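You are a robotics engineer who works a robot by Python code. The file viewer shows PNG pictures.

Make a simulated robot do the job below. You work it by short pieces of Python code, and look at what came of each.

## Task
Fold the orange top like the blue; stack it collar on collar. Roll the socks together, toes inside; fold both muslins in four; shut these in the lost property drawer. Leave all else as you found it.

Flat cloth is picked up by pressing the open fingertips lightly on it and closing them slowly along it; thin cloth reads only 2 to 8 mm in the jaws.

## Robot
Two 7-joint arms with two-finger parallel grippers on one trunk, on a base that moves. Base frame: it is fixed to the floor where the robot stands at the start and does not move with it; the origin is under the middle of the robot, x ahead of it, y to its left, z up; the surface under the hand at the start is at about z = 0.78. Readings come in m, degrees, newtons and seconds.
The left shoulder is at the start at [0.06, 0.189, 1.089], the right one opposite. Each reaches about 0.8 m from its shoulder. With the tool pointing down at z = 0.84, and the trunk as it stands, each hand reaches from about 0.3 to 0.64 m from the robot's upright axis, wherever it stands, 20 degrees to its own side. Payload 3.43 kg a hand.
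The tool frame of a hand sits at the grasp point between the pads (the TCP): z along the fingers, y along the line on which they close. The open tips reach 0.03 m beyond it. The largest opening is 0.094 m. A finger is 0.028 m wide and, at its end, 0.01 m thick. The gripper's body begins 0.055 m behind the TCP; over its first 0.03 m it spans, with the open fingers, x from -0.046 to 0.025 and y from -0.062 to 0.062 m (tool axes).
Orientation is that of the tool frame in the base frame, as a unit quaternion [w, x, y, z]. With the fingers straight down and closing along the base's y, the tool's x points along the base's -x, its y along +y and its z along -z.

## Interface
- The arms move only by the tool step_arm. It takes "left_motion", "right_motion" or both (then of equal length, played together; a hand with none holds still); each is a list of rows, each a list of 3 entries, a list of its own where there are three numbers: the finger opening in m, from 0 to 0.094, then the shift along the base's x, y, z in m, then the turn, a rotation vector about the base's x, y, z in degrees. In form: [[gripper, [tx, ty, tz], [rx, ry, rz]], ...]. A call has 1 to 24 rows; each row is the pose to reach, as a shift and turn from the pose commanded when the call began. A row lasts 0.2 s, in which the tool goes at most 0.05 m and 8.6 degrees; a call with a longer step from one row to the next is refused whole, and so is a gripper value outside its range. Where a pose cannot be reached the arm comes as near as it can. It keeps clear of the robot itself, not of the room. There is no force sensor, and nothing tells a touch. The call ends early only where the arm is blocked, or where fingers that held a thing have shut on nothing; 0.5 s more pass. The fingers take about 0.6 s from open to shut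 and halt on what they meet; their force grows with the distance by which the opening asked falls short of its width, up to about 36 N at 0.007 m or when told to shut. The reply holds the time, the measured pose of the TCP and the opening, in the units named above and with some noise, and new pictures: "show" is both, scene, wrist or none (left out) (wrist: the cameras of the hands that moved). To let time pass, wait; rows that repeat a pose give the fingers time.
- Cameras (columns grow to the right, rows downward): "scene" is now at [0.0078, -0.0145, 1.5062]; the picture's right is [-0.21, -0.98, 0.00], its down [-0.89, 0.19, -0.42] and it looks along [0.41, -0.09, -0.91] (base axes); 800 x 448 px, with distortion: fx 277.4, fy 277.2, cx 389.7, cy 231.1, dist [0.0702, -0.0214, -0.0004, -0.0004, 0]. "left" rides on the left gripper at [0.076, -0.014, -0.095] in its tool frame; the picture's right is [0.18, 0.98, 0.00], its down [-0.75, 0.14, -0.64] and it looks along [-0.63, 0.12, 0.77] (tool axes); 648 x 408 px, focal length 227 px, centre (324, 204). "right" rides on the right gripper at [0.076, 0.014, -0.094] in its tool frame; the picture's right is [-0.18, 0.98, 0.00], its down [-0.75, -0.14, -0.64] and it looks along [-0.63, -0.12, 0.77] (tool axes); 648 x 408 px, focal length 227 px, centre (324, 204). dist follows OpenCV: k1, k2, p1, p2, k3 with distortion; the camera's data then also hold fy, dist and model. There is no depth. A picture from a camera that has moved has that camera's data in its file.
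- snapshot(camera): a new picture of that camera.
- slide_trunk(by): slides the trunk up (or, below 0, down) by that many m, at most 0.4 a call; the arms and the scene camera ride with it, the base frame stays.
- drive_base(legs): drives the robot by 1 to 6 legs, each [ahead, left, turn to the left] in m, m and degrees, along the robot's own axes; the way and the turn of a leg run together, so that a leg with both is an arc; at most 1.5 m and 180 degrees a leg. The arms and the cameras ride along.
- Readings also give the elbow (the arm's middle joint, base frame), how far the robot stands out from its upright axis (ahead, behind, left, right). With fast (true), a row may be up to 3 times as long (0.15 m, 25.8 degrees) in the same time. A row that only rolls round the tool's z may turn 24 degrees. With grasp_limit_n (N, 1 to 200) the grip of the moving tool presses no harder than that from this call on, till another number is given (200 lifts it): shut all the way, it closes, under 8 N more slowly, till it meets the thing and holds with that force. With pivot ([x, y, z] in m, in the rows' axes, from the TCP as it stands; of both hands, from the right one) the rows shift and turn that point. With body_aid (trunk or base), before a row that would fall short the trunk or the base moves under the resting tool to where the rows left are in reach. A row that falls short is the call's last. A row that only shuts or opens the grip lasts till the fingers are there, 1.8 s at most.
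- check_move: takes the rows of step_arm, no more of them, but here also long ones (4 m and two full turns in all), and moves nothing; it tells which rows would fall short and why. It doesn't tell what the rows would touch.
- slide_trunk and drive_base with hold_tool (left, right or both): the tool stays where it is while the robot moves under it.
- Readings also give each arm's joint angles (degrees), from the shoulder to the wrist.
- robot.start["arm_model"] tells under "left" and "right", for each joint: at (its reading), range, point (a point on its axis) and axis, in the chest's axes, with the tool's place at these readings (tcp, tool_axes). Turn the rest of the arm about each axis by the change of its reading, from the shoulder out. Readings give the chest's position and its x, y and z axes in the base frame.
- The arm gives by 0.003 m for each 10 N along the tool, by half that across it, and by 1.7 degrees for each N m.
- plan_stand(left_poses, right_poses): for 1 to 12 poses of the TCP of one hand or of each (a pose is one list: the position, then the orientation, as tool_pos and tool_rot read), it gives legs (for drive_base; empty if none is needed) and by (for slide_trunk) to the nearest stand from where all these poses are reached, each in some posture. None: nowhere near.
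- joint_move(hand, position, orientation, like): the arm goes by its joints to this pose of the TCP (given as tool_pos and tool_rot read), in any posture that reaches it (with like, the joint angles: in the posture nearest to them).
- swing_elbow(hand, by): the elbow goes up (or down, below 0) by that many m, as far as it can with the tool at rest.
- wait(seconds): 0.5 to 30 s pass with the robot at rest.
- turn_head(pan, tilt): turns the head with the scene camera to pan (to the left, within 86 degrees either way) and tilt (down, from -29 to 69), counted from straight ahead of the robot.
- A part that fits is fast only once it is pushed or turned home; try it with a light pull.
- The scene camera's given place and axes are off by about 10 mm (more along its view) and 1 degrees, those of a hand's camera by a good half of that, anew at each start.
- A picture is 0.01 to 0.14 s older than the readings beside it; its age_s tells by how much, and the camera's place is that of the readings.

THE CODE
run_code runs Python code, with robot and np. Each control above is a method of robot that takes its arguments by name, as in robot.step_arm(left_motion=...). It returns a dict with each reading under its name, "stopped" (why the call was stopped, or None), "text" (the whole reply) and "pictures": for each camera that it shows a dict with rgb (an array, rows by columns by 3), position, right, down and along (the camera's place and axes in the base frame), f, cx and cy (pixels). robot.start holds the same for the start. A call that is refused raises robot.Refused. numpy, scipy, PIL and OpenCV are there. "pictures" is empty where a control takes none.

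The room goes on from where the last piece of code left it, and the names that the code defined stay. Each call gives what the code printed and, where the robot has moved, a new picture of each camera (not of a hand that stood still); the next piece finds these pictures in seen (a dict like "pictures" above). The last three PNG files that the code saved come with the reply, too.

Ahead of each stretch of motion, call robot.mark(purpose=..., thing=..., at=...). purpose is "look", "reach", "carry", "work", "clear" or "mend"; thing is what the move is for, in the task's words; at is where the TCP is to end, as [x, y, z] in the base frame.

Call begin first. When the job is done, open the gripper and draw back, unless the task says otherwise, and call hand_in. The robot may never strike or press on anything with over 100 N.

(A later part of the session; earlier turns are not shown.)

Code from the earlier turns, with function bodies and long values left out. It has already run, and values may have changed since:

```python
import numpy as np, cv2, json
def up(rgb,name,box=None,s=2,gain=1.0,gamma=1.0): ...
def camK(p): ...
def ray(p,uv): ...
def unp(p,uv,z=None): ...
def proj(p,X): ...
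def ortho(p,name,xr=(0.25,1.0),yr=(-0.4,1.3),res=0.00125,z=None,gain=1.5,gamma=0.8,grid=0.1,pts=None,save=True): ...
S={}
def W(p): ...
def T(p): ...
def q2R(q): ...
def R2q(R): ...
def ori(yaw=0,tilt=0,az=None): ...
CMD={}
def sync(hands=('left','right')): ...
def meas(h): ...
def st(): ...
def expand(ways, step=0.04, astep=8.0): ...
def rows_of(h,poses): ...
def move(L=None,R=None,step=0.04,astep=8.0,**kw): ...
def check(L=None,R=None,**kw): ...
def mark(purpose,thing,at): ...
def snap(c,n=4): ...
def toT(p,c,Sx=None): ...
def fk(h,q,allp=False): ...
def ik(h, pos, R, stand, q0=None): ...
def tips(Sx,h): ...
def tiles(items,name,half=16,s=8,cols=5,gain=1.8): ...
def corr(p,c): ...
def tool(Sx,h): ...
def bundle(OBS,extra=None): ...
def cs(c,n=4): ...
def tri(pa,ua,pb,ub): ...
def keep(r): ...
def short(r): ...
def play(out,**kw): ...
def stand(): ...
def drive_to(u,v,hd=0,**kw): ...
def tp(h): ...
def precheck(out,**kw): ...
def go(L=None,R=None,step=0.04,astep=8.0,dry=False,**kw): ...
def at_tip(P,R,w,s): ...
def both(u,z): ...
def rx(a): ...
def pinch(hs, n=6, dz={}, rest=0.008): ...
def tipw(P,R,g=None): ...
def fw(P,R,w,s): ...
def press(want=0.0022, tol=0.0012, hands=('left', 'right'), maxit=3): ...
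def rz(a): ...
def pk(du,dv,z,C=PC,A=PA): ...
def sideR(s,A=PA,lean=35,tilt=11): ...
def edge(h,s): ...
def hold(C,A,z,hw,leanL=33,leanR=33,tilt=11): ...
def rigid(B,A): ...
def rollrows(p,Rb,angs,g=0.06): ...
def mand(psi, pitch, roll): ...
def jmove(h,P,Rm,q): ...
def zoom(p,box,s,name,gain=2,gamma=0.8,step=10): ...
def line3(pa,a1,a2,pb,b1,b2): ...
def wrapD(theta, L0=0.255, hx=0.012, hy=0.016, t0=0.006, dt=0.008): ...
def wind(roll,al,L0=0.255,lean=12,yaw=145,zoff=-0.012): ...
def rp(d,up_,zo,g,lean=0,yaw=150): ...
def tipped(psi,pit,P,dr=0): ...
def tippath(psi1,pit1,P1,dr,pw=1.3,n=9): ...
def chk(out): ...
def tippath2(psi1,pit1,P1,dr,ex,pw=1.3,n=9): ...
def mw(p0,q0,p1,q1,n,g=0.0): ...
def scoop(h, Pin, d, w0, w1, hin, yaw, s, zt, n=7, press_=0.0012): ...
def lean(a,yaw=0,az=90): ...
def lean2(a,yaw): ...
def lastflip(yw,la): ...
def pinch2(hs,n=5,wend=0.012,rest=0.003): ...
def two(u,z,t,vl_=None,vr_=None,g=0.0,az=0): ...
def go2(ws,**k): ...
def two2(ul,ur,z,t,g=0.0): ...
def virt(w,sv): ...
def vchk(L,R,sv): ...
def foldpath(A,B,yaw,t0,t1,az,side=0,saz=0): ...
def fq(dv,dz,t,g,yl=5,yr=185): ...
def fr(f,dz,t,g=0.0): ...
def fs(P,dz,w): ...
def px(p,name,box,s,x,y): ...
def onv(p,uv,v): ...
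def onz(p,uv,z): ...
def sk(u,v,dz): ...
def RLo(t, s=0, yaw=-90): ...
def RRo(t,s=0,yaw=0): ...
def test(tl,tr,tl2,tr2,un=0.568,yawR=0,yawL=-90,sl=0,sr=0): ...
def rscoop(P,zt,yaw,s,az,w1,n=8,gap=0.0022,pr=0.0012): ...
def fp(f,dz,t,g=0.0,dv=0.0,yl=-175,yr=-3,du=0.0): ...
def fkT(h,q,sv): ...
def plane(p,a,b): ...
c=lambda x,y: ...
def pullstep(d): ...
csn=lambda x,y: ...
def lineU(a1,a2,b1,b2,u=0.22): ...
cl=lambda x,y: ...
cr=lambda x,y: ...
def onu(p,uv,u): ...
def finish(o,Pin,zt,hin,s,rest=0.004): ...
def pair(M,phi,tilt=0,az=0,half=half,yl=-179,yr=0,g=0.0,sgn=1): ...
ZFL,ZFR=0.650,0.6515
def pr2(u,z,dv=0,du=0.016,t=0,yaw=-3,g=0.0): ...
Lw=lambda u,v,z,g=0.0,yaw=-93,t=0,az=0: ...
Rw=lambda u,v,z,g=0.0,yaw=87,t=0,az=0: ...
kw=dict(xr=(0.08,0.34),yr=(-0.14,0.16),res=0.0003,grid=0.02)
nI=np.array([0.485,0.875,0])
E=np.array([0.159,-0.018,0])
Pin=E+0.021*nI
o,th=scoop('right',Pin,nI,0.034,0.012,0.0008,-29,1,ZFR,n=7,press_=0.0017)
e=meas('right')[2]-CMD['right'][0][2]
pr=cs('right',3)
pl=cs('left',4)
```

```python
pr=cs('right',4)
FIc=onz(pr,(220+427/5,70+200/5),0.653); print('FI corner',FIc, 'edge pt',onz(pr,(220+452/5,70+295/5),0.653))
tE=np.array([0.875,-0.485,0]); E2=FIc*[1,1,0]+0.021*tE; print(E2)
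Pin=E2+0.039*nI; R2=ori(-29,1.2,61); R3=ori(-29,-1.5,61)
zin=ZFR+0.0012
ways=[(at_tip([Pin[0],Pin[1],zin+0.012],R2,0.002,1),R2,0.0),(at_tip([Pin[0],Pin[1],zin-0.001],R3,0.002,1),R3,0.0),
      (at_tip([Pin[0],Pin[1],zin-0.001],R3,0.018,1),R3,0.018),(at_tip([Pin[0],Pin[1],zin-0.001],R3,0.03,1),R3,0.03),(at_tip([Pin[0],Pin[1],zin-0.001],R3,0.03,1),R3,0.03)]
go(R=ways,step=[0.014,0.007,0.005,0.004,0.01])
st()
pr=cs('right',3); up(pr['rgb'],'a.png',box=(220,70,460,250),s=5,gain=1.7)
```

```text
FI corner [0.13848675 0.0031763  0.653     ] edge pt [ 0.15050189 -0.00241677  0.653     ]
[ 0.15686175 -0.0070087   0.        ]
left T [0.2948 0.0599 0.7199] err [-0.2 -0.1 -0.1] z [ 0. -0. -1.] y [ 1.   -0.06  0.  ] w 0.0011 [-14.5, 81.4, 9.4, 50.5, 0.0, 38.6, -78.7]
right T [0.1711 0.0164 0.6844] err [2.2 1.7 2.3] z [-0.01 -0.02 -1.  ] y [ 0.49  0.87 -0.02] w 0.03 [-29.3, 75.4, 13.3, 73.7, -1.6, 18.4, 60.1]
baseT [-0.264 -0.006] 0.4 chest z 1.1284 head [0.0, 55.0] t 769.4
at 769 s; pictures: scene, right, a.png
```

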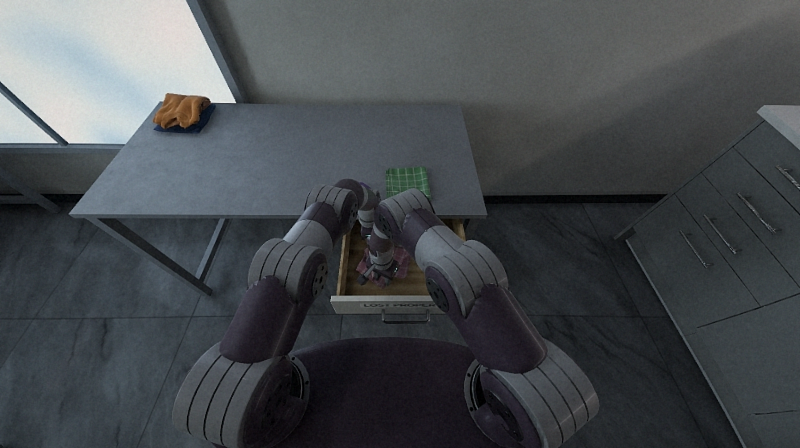

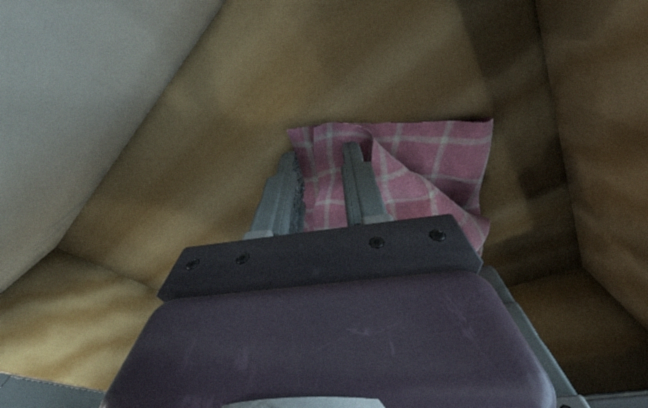

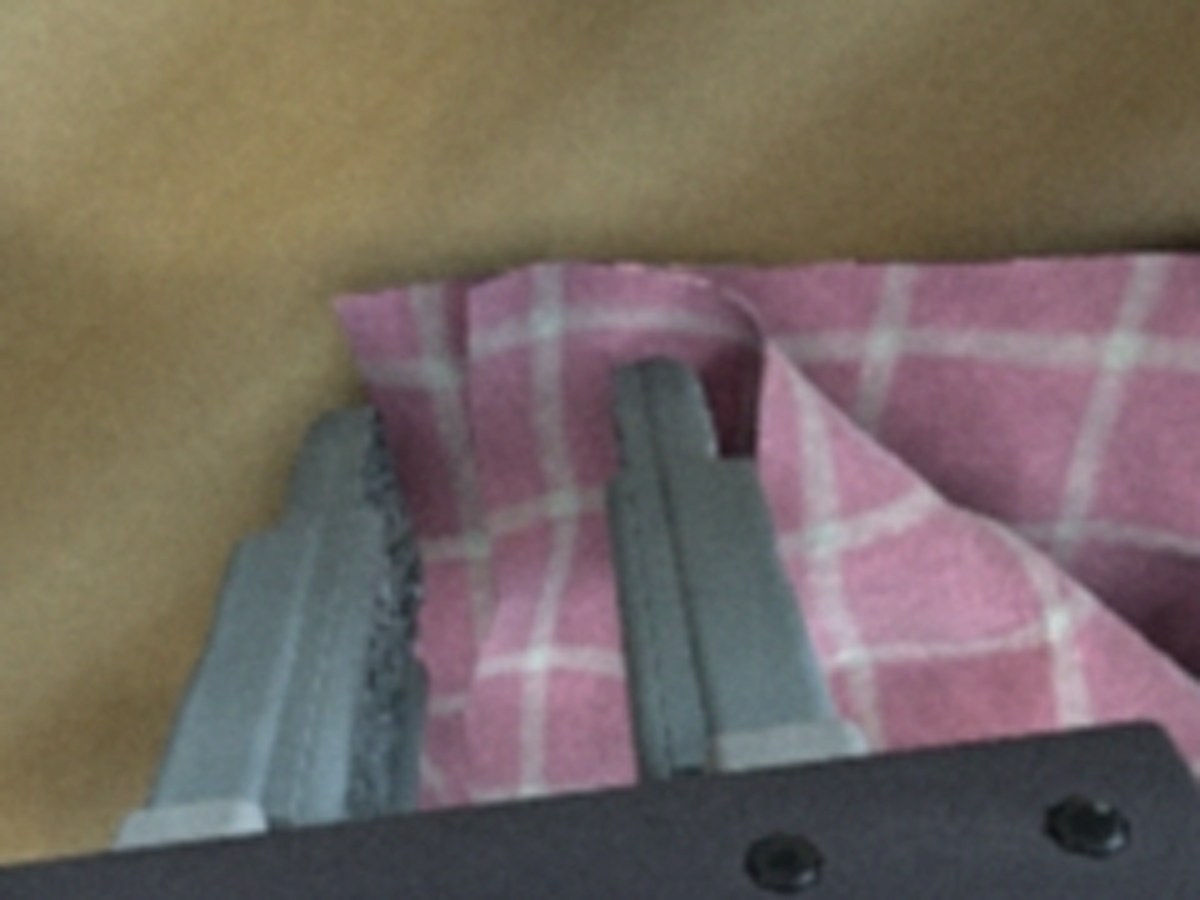

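```python
c=meas('right')+0.009*nI; R2=ori(-31,1.0,61)
go(R=[([c[0]-0.009*nI[0],c[1]-0.009*nI[1],0.690],R3,0.03),([c[0],c[1],0.689],R2,0.03),([c[0],c[1],0.6805],R2,0.03)],step=0.01)
press(0.0024,0.0008,hands=('right',))
pr=cs('right',3); up(pr['rgb'],'a.png',box=(220,70,460,250),s=5,gain=1.7); st()
```

```text
press {'right': (np.float64(0.6837), np.float64(3.2))}
left T [0.2941 0.0597 0.7205] err [-0.9 -0.3  0.5] z [ 0.  0. -1.] y [ 1.   -0.06  0.  ] w 0.0011 [-14.5, 81.4, 9.4, 50.5, 0.0, 38.6, -78.8]
right T [0.176  0.0246 0.6837] err [0.5 0.3 3.2] z [ 0.01  0.01 -1.  ] y [0.52 0.85 0.02] w 0.0297 [-29.5, 75.9, 13.2, 72.7, 1.2, 17.4, 59.8]
baseT [-0.264 -0.006] 0.4 chest z 1.1287 head [0.0, 55.0] t 770.4
at 770 s; pictures: scene, right, a.png
```

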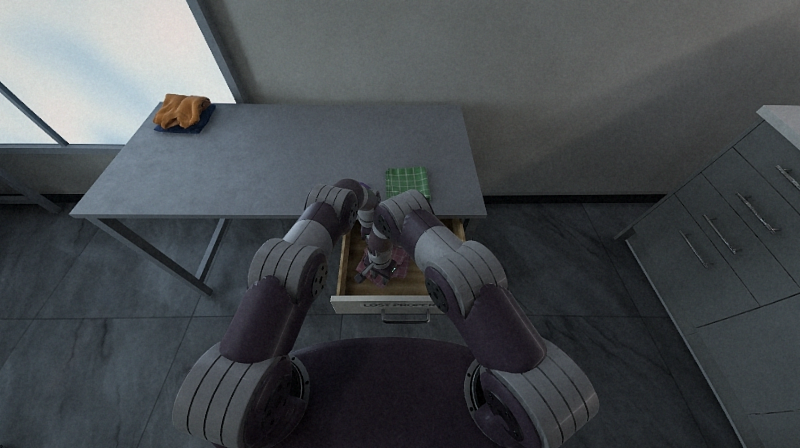

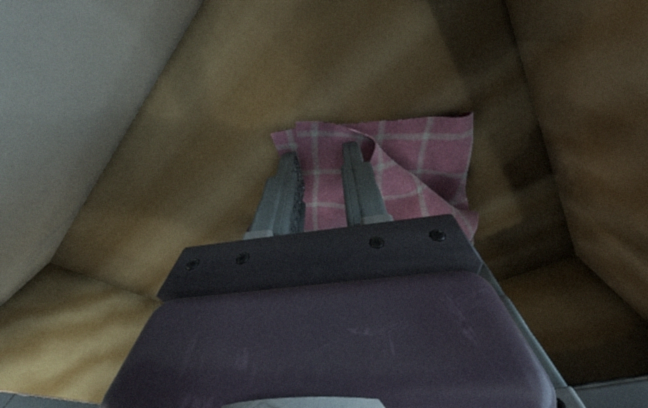

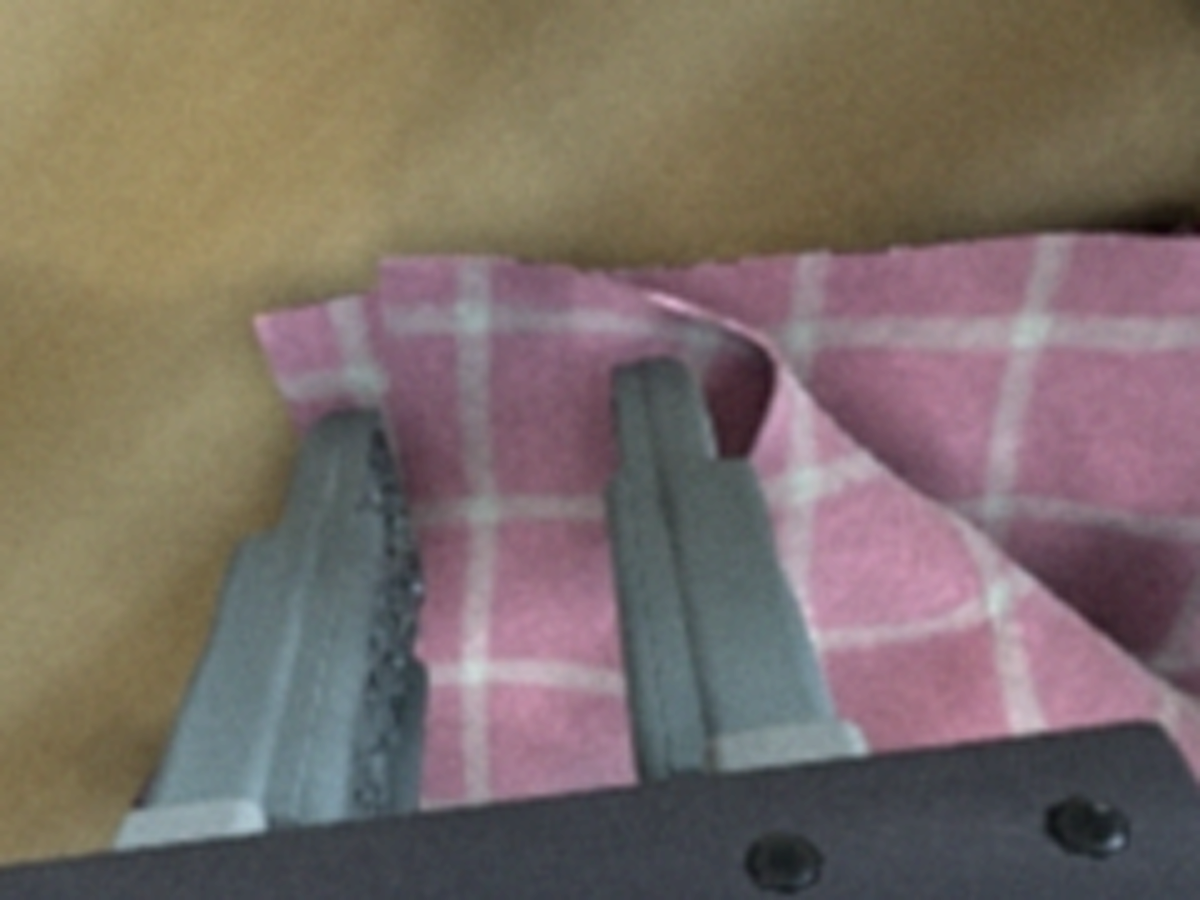

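```python
n2=np.array([0.515,0.857,0]); Pin=meas('right')*[1,1,0]+0.015*n2
o,th=scoop('right',Pin,n2,0.03,0.012,0.0005,-31,1,ZFR,n=7,press_=0.0014); print(th)
play({'right':finish(o,Pin,ZFR,0.0005,1,rest=0.003)})
print(S['right_width'])
if S['right_width']>0.001:
    tR=CMD['right'][0]+CMD['right'][1].apply([0,0,0.03])
    go(R=[tipw(tR+[0,-0.012,0.022],ori(-27,2,61),0.0)],step=0.012)
st()
pr=cs('right',3); up(pr['rgb'],'a.png',box=(220,70,460,250),s=5,gain=1.7)
pl=cs('left',4); up(pl['rgb'],'b.png',box=(90,40,410,270),s=4,gain=2.0)
```

```text
5.451319812417785
0.0008
left T [0.2945 0.0597 0.7203] err [-0.5 -0.3  0.3] z [ 0.  0. -1.] y [ 1.   -0.06  0.  ] w 0.0011 [-14.5, 81.4, 9.4, 50.5, 0.0, 38.6, -78.8]
right T [0.1821 0.0333 0.6842] err [ 0.6 -0.4  2.2] z [ 0.05  0.08 -1.  ] y [0.52 0.85 0.09] w 0.0008 [-29.1, 74.8, 14.7, 73.0, 11.1, 12.9, 49.8]
baseT [-0.264 -0.006] 0.4 chest z 1.1285 head [0.0, 55.0] t 772.4
at 772 s; pictures: scene, right, a.png, b.png
```

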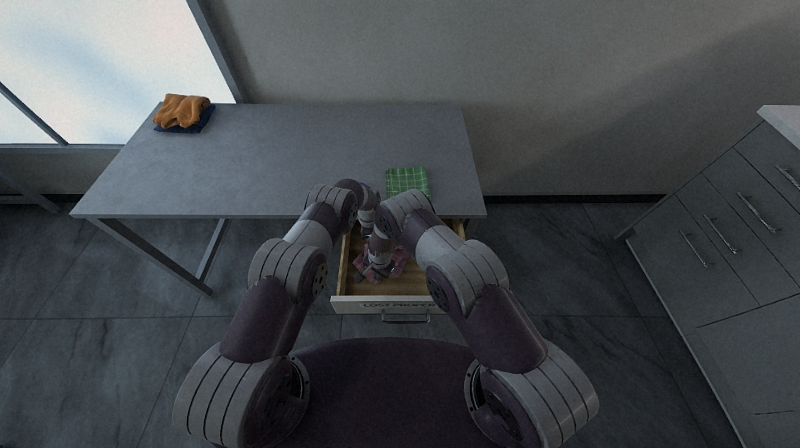

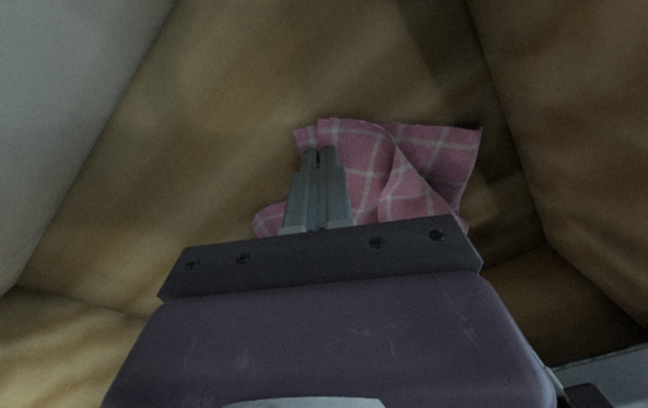

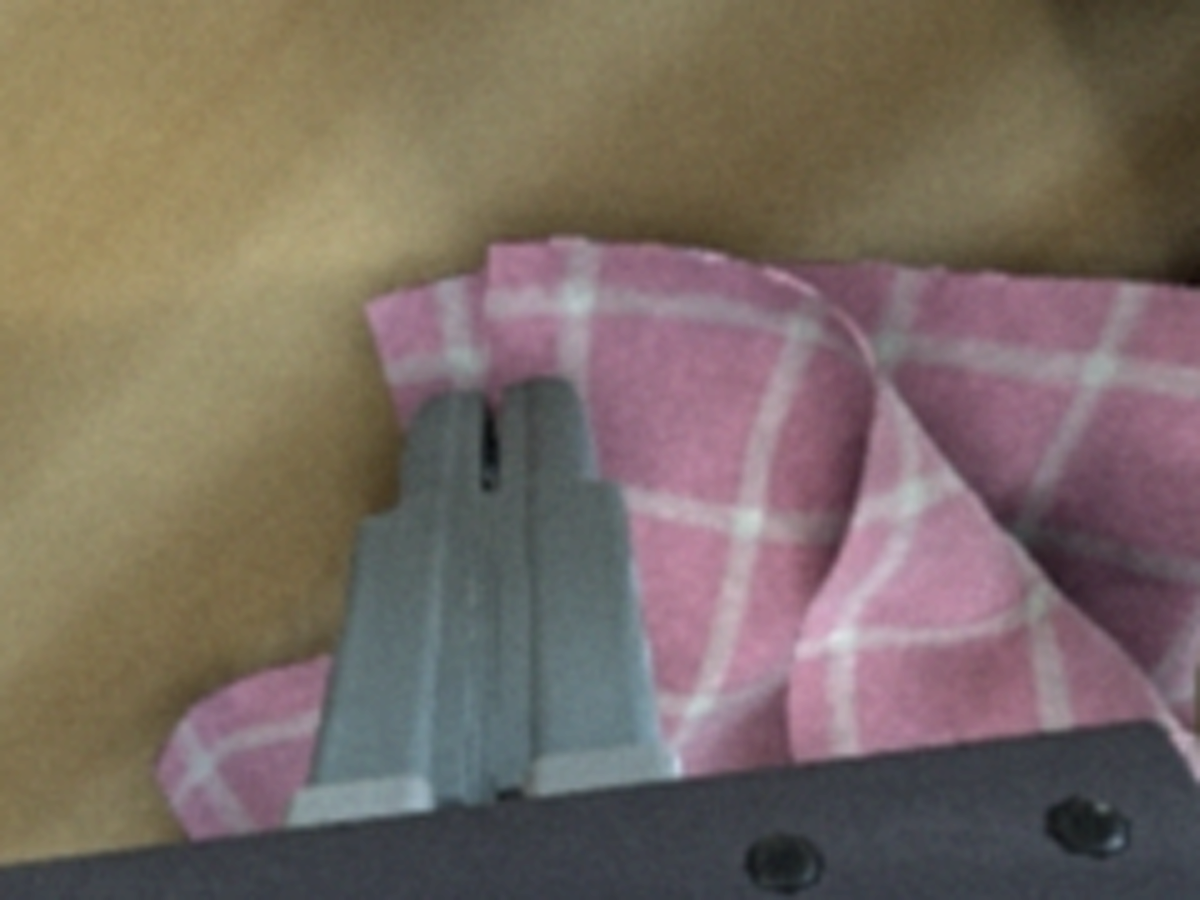

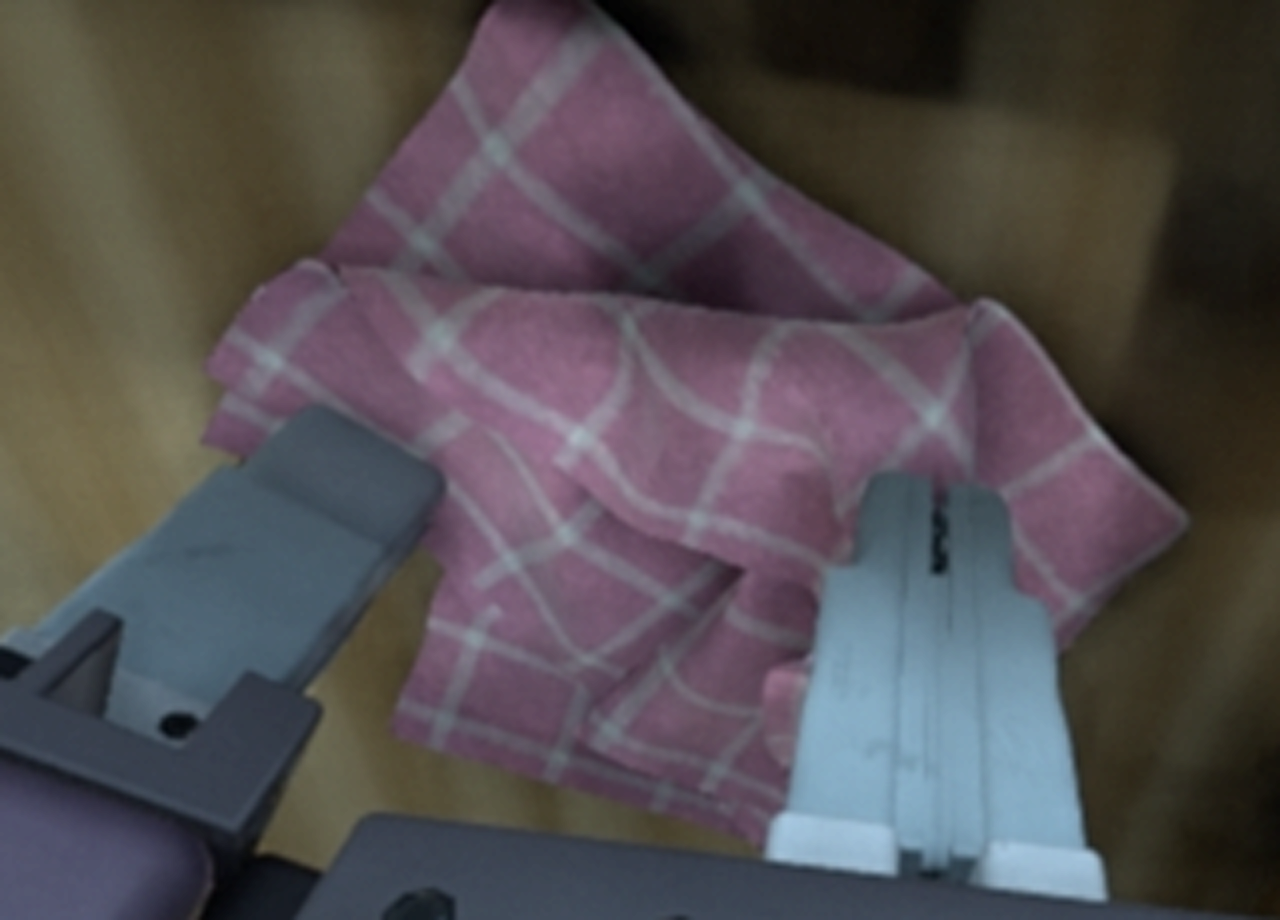

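```python
tR=meas('right')+CMD['right'][1].apply([0,0,0.03]); print(tR)
go2([((None,),Rw(0.178,0.02,0.6520,yaw=-27,t=1,az=61)),(Lw(0.293,0.055,0.70),Rw(0.168,-0.02,0.6518,yaw=-14,t=1,az=75)),(Lw(0.292,0.05,0.70),Rw(0.168,-0.055,0.6518,yaw=-2,t=1,az=88)),((None,),Rw(0.168,-0.057,0.70,yaw=0,g=0.03))],step=[0.012,0.012,0.012,0.02])
st()
pr=cs('right',5); pl=cs('left',5); ps=cs('scene',5)
kw=dict(xr=(0.08,0.36),yr=(-0.16,0.14),res=0.0003,grid=0.02)
ortho(pr,'a.png',z=0.655,gain=1.7,**kw); ortho(pl,'b.png',z=0.654,gain=2.0,**kw); up(ps['rgb'],'c.png',box=(330,210,470,310),s=8,gain=1.8)
```

```text
[0.18354912 0.03577439 0.65433568]
left T [0.2922 0.0501 0.7302] err [0.2 0.1 0.2] z [ 0.  0. -1.] y [ 1.   -0.06  0.  ] w 0.0011 [-15.6, 79.2, 9.9, 52.2, 0.0, 38.5, -77.7]
right T [ 0.1679 -0.0567  0.7296] err [-0.1  0.3 -0.4] z [ 0. -0. -1.] y [ 0.  1. -0.] w 0.0297 [-20.1, 61.7, 19.7, 87.0, -1.1, 11.5, 21.3]
baseT [-0.264 -0.006] 0.4 chest z 1.1282 head [0.0, 55.0] t 775.3
at 775 s; pictures: scene, right, left, a.png, b.png, c.png
```

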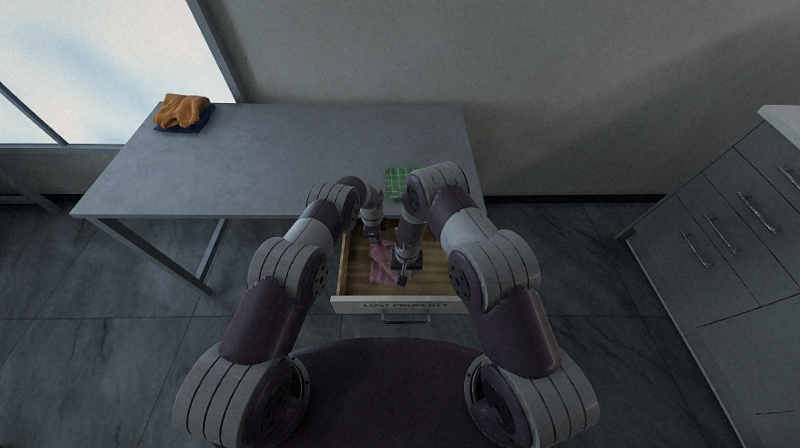

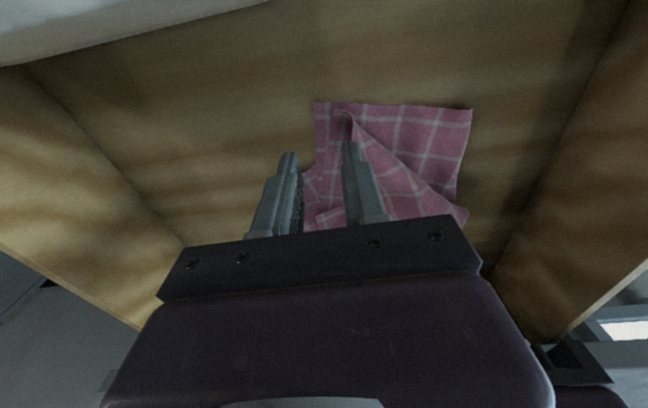

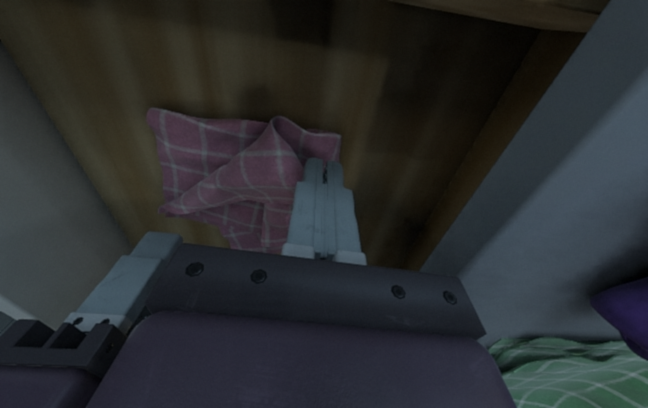

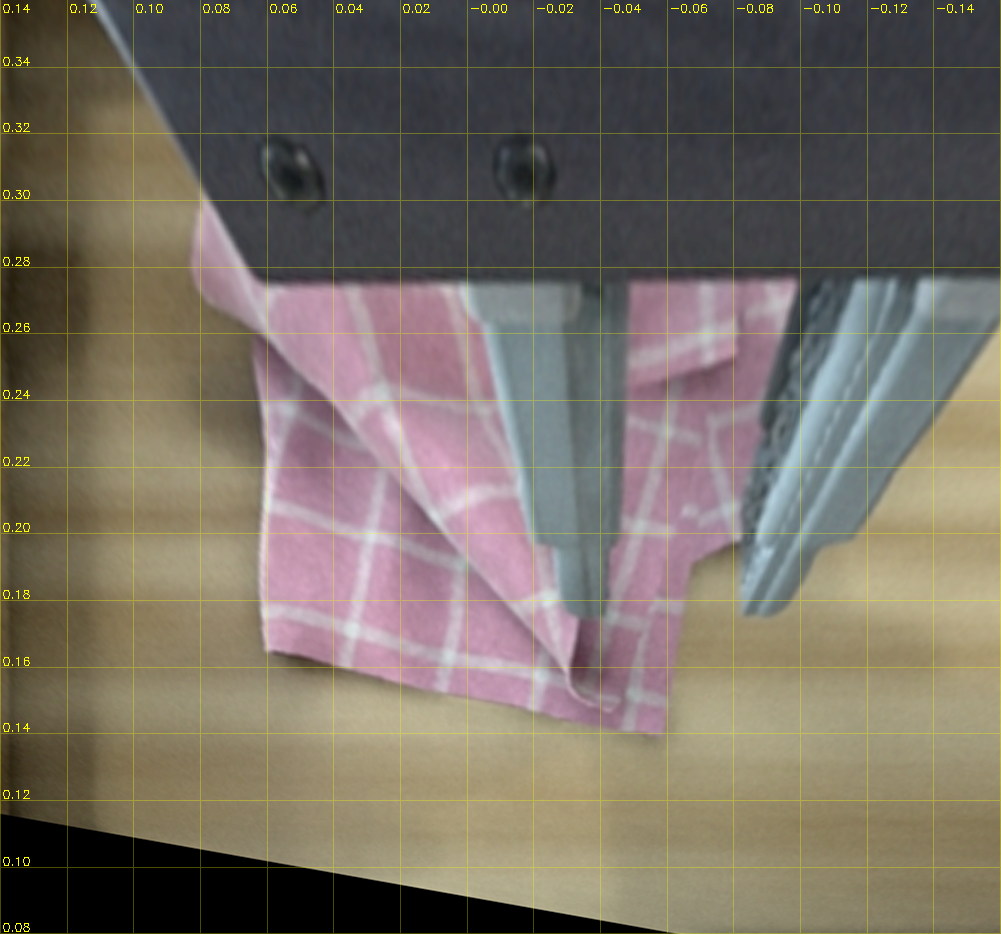

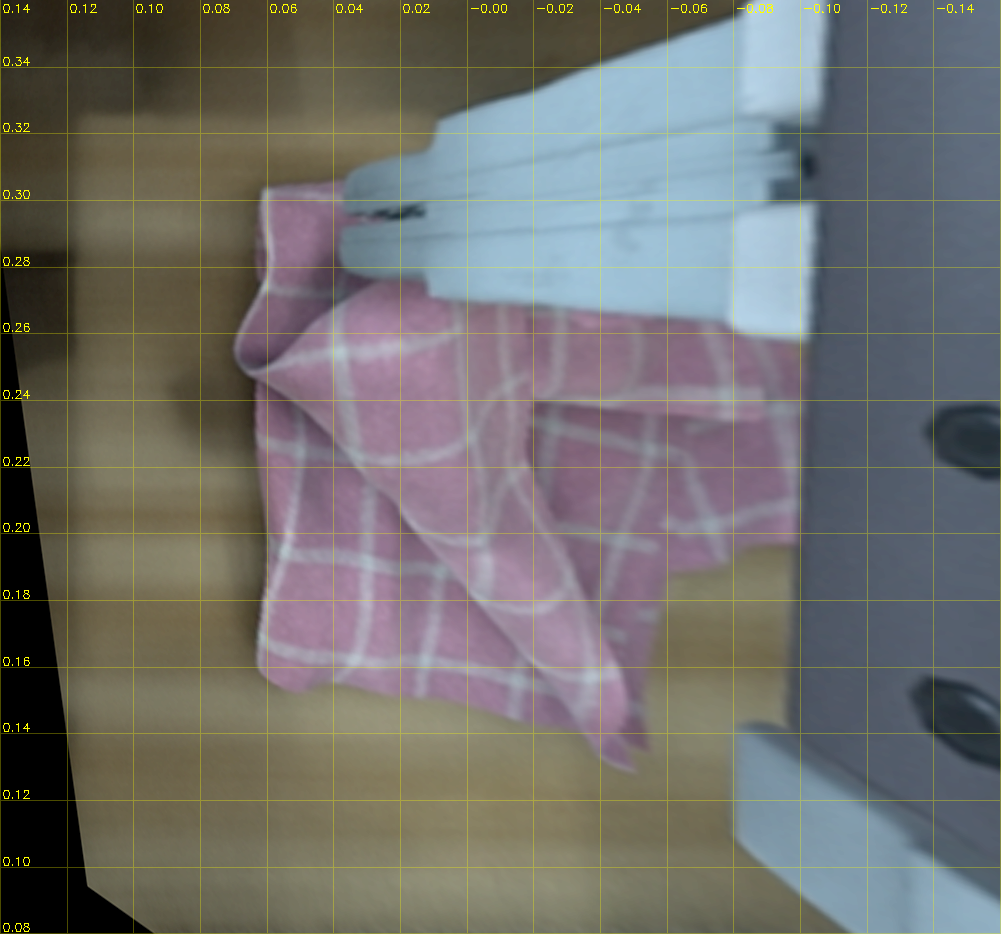

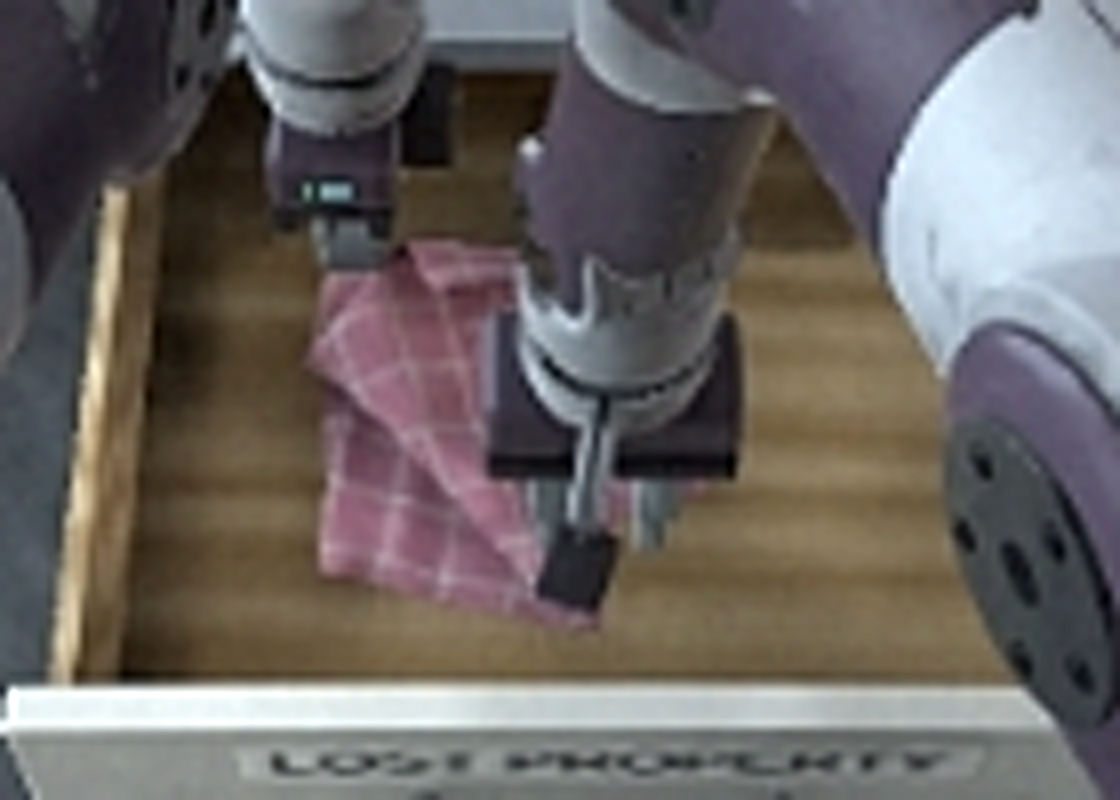

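```python
mark('mend','pink muslin',[0.29,-0.075,0.72])
go(R=[Rw(0.21,-0.085,0.715,yaw=45,g=0.03),Rw(0.285,-0.08,0.705,yaw=95,g=0.034)],step=0.03,astep=8.4)
st()
pr=cs('right',5); ps=cs('scene',5)
kw=dict(xr=(0.12,0.38),yr=(-0.18,0.10),res=0.0003,grid=0.02)
ortho(pr,'a.png',z=0.662,gain=1.7,**kw); up(pr['rgb'],'b.png',box=(220,50,480,250),s=5,gain=1.7); up(ps['rgb'],'c.png',box=(330,210,470,310),s=8,gain=1.8)
```

```text
left T [0.2923 0.05   0.7302] err [0.3 0.  0.2] z [ 0.  0. -1.] y [ 1.   -0.06  0.  ] w 0.0011 [-15.6, 79.0, 10.0, 52.4, 0.0, 38.4, -77.6]
right T [ 0.285  -0.0796  0.735 ] err [-0.   0.4  0. ] z [ 0. -0. -1.] y [-1.   -0.09  0.  ] w 0.0327 [-12.9, 76.9, 7.6, 61.2, -0.4, 34.3, -81.7]
baseT [-0.264 -0.006] 0.4 chest z 1.1283 head [0.0, 55.0] t 778.2
at 778 s; pictures: scene, right, a.png, b.png, c.png
```

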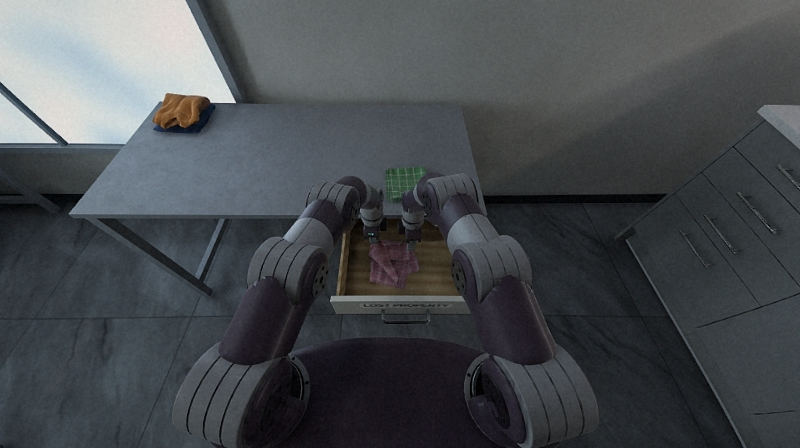

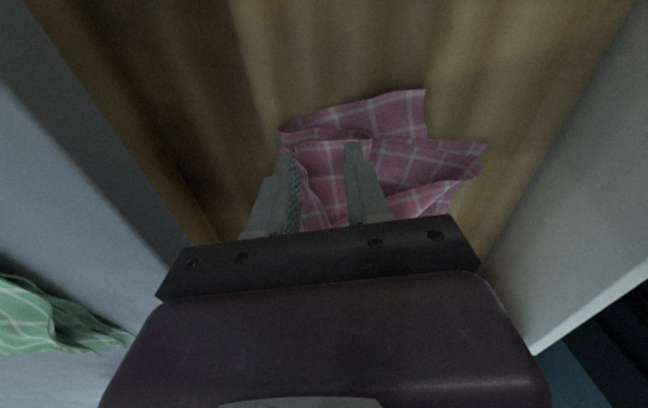

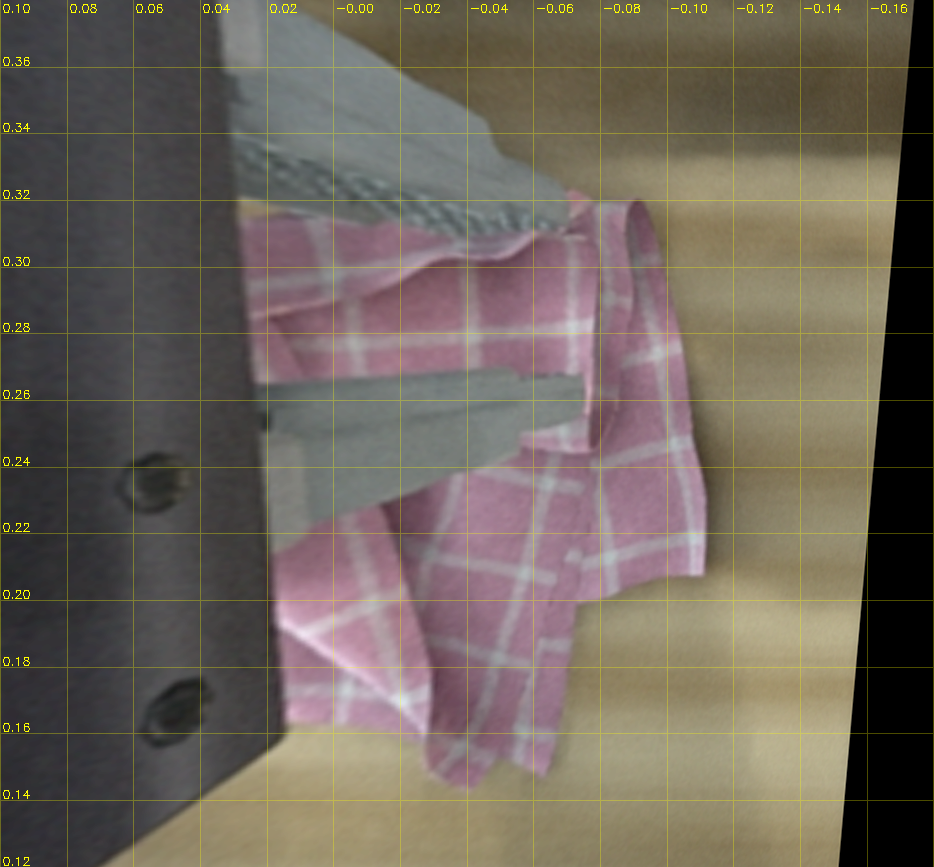

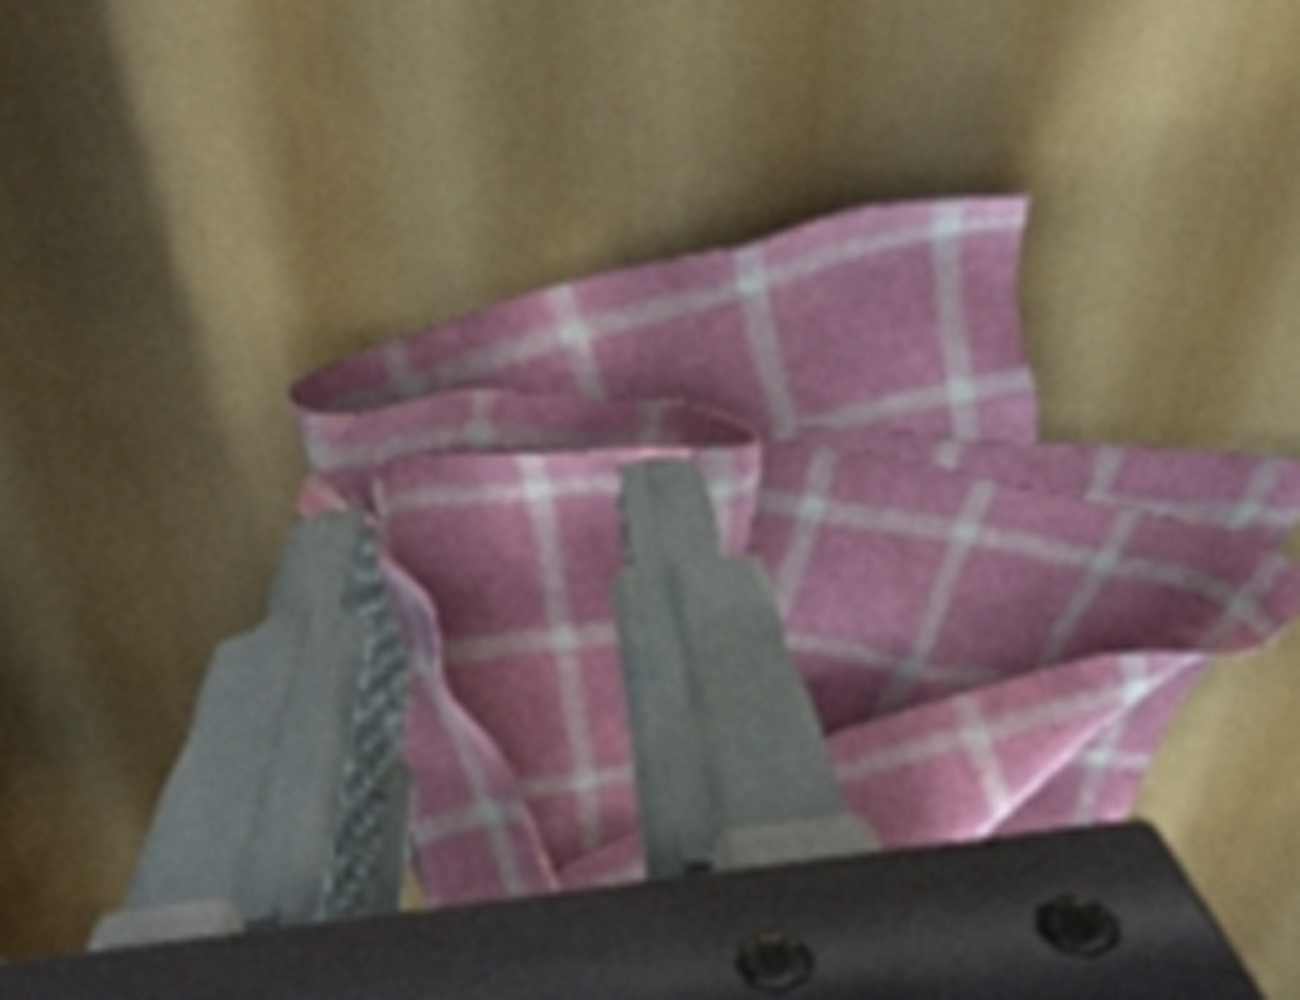

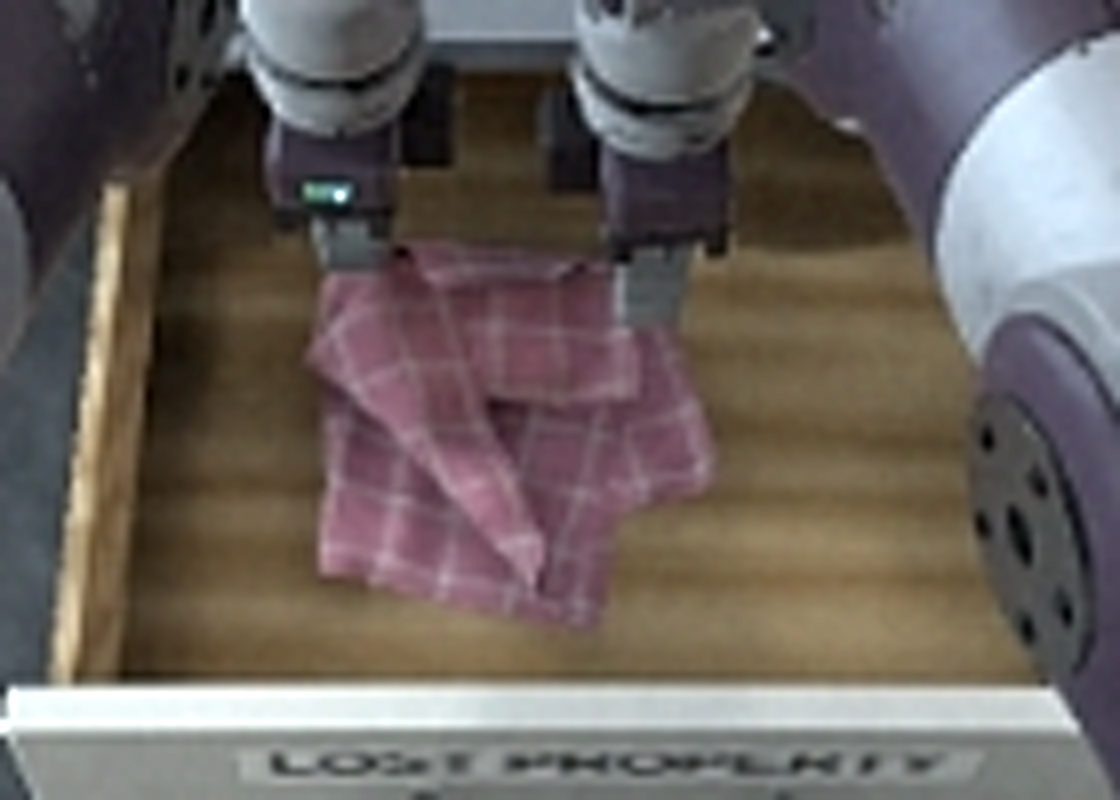

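```python
go(R=[Rw(0.302,-0.065,0.69,yaw=93,g=0.034,t=10),Rw(0.305,-0.065,0.6645,yaw=93,g=0.034,t=10)],step=0.015)
pr=cs('right',3); up(pr['rgb'],'a.png',box=(220,70,460,250),s=5,gain=1.7); st()
```

```text
left T [0.2923 0.05   0.7302] err [0.3 0.  0.2] z [ 0.  0. -1.] y [ 1.   -0.06  0.  ] w 0.0011 [-15.6, 79.1, 10.0, 52.4, 0.0, 38.4, -77.6]
right T [ 0.2996 -0.0654  0.6935] err [-0.2 -0.4 -0.5] z [ 0.17  0.   -0.99] y [-0.98 -0.05 -0.17] w 0.0327 [-15.0, 81.4, 10.1, 58.4, -7.4, 20.6, -71.1]
baseT [-0.264 -0.006] 0.4 chest z 1.1283 head [0.0, 55.0] t 779.5
at 780 s; pictures: scene, right, a.png
```

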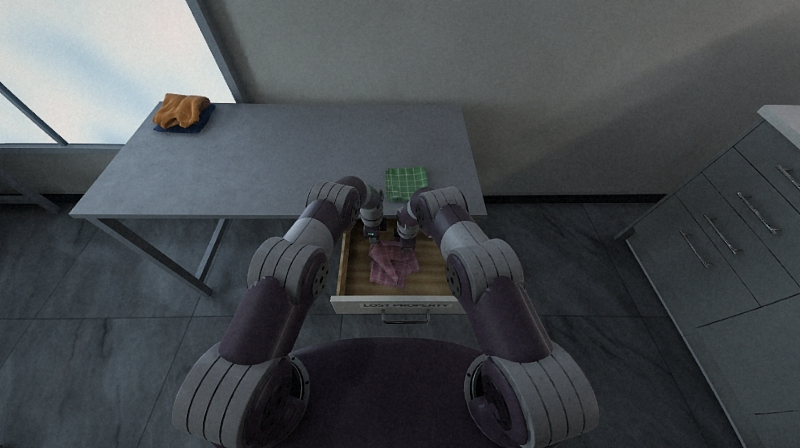

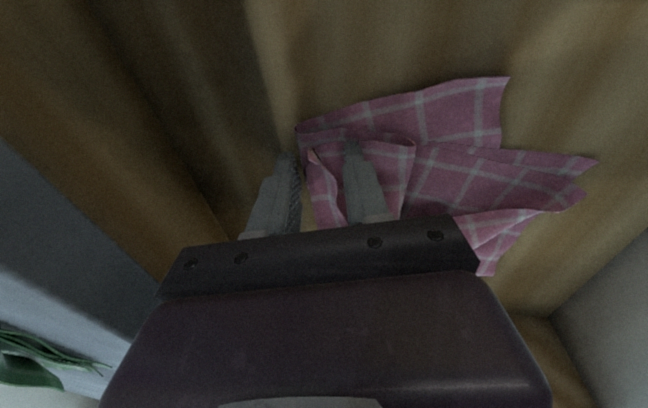

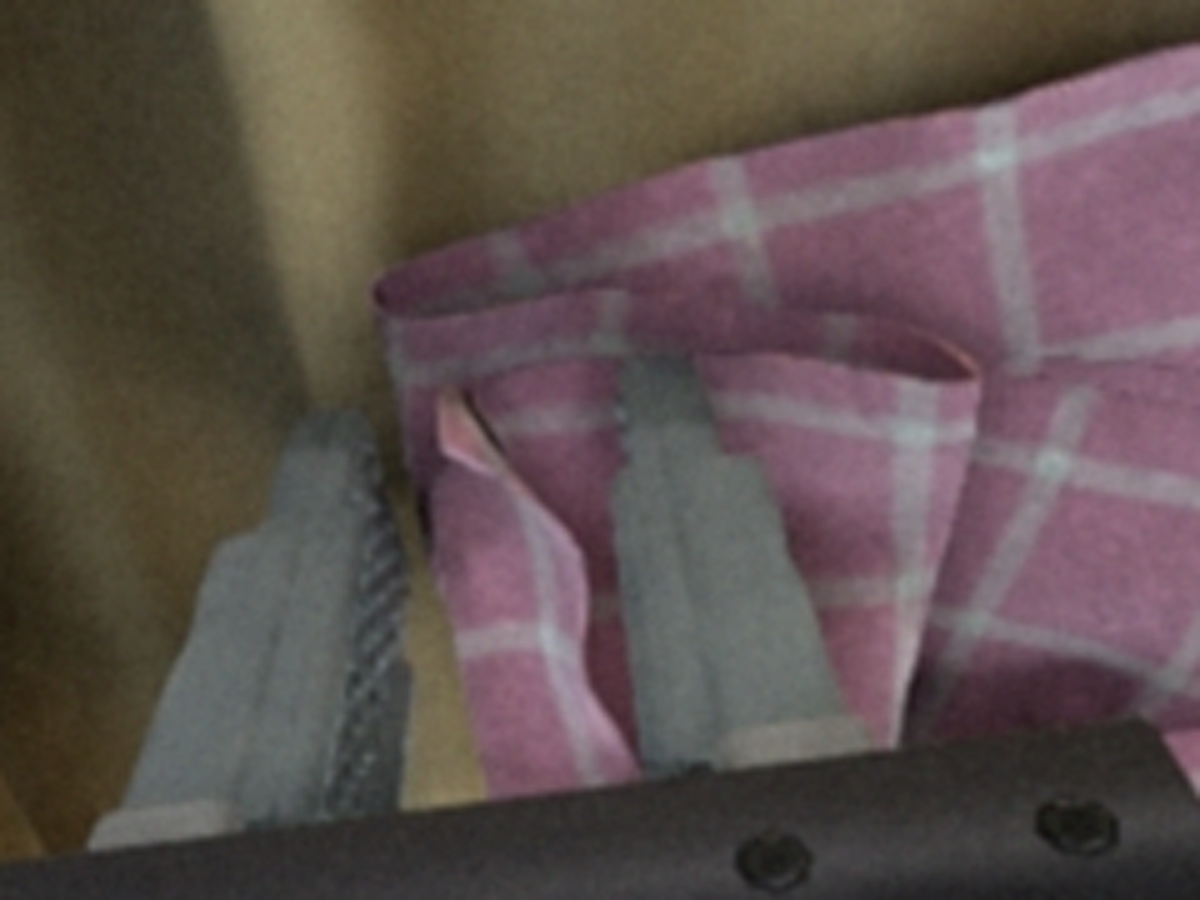

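```python
go(R=[Rw(0.305,-0.065,0.6625,yaw=93,g=0.024,t=10),Rw(0.305,-0.065,0.6615,yaw=93,g=0.013,t=10),Rw(0.305,-0.065,0.6615,yaw=93,g=0.0,t=10),Rw(0.305,-0.065,0.6615,yaw=93,g=0.0,t=10)])
print(S['right_width'])
if S['right_width']>0.001:
    go2([(Lw(0.28,0.054,0.72),Rw(0.285,-0.062,0.70,yaw=90,t=6)),(Lw(0.245,0.06,0.735),Rw(0.24,-0.058,0.73,yaw=87,t=0))],step=0.018)
st()
pr=cs('right',3); pl=cs('left',3); ps=cs('scene',4)
up(pr['rgb'],'a.png',box=(220,50,480,250),s=5,gain=1.7); up(pl['rgb'],'b.png',box=(130,40,430,260),s=4,gain=2.0); up(ps['rgb'],'c.png',box=(330,210,470,310),s=8,gain=1.8)
```

```text
0.0062
left T [0.2445 0.0602 0.7651] err [-0.5  0.2  0.1] z [ 0.  0. -1.] y [ 1.   -0.06  0.  ] w 0.0011 [-16.0, 60.9, 23.5, 66.4, 0.0, 29.0, -77.2]
right T [ 0.2402 -0.0581  0.7597] err [ 0.2 -0.1 -0.3] z [ 0.  0. -1.] y [-1.    0.06  0.  ] w 0.0062 [-16.7, 69.0, 7.0, 78.2, 0.0, 25.7, -70.0]
baseT [-0.264 -0.006] 0.4 chest z 1.1323 head [0.0, 55.0] t 787.1
at 788 s; pictures: scene, right, left, a.png, b.png, c.png
```

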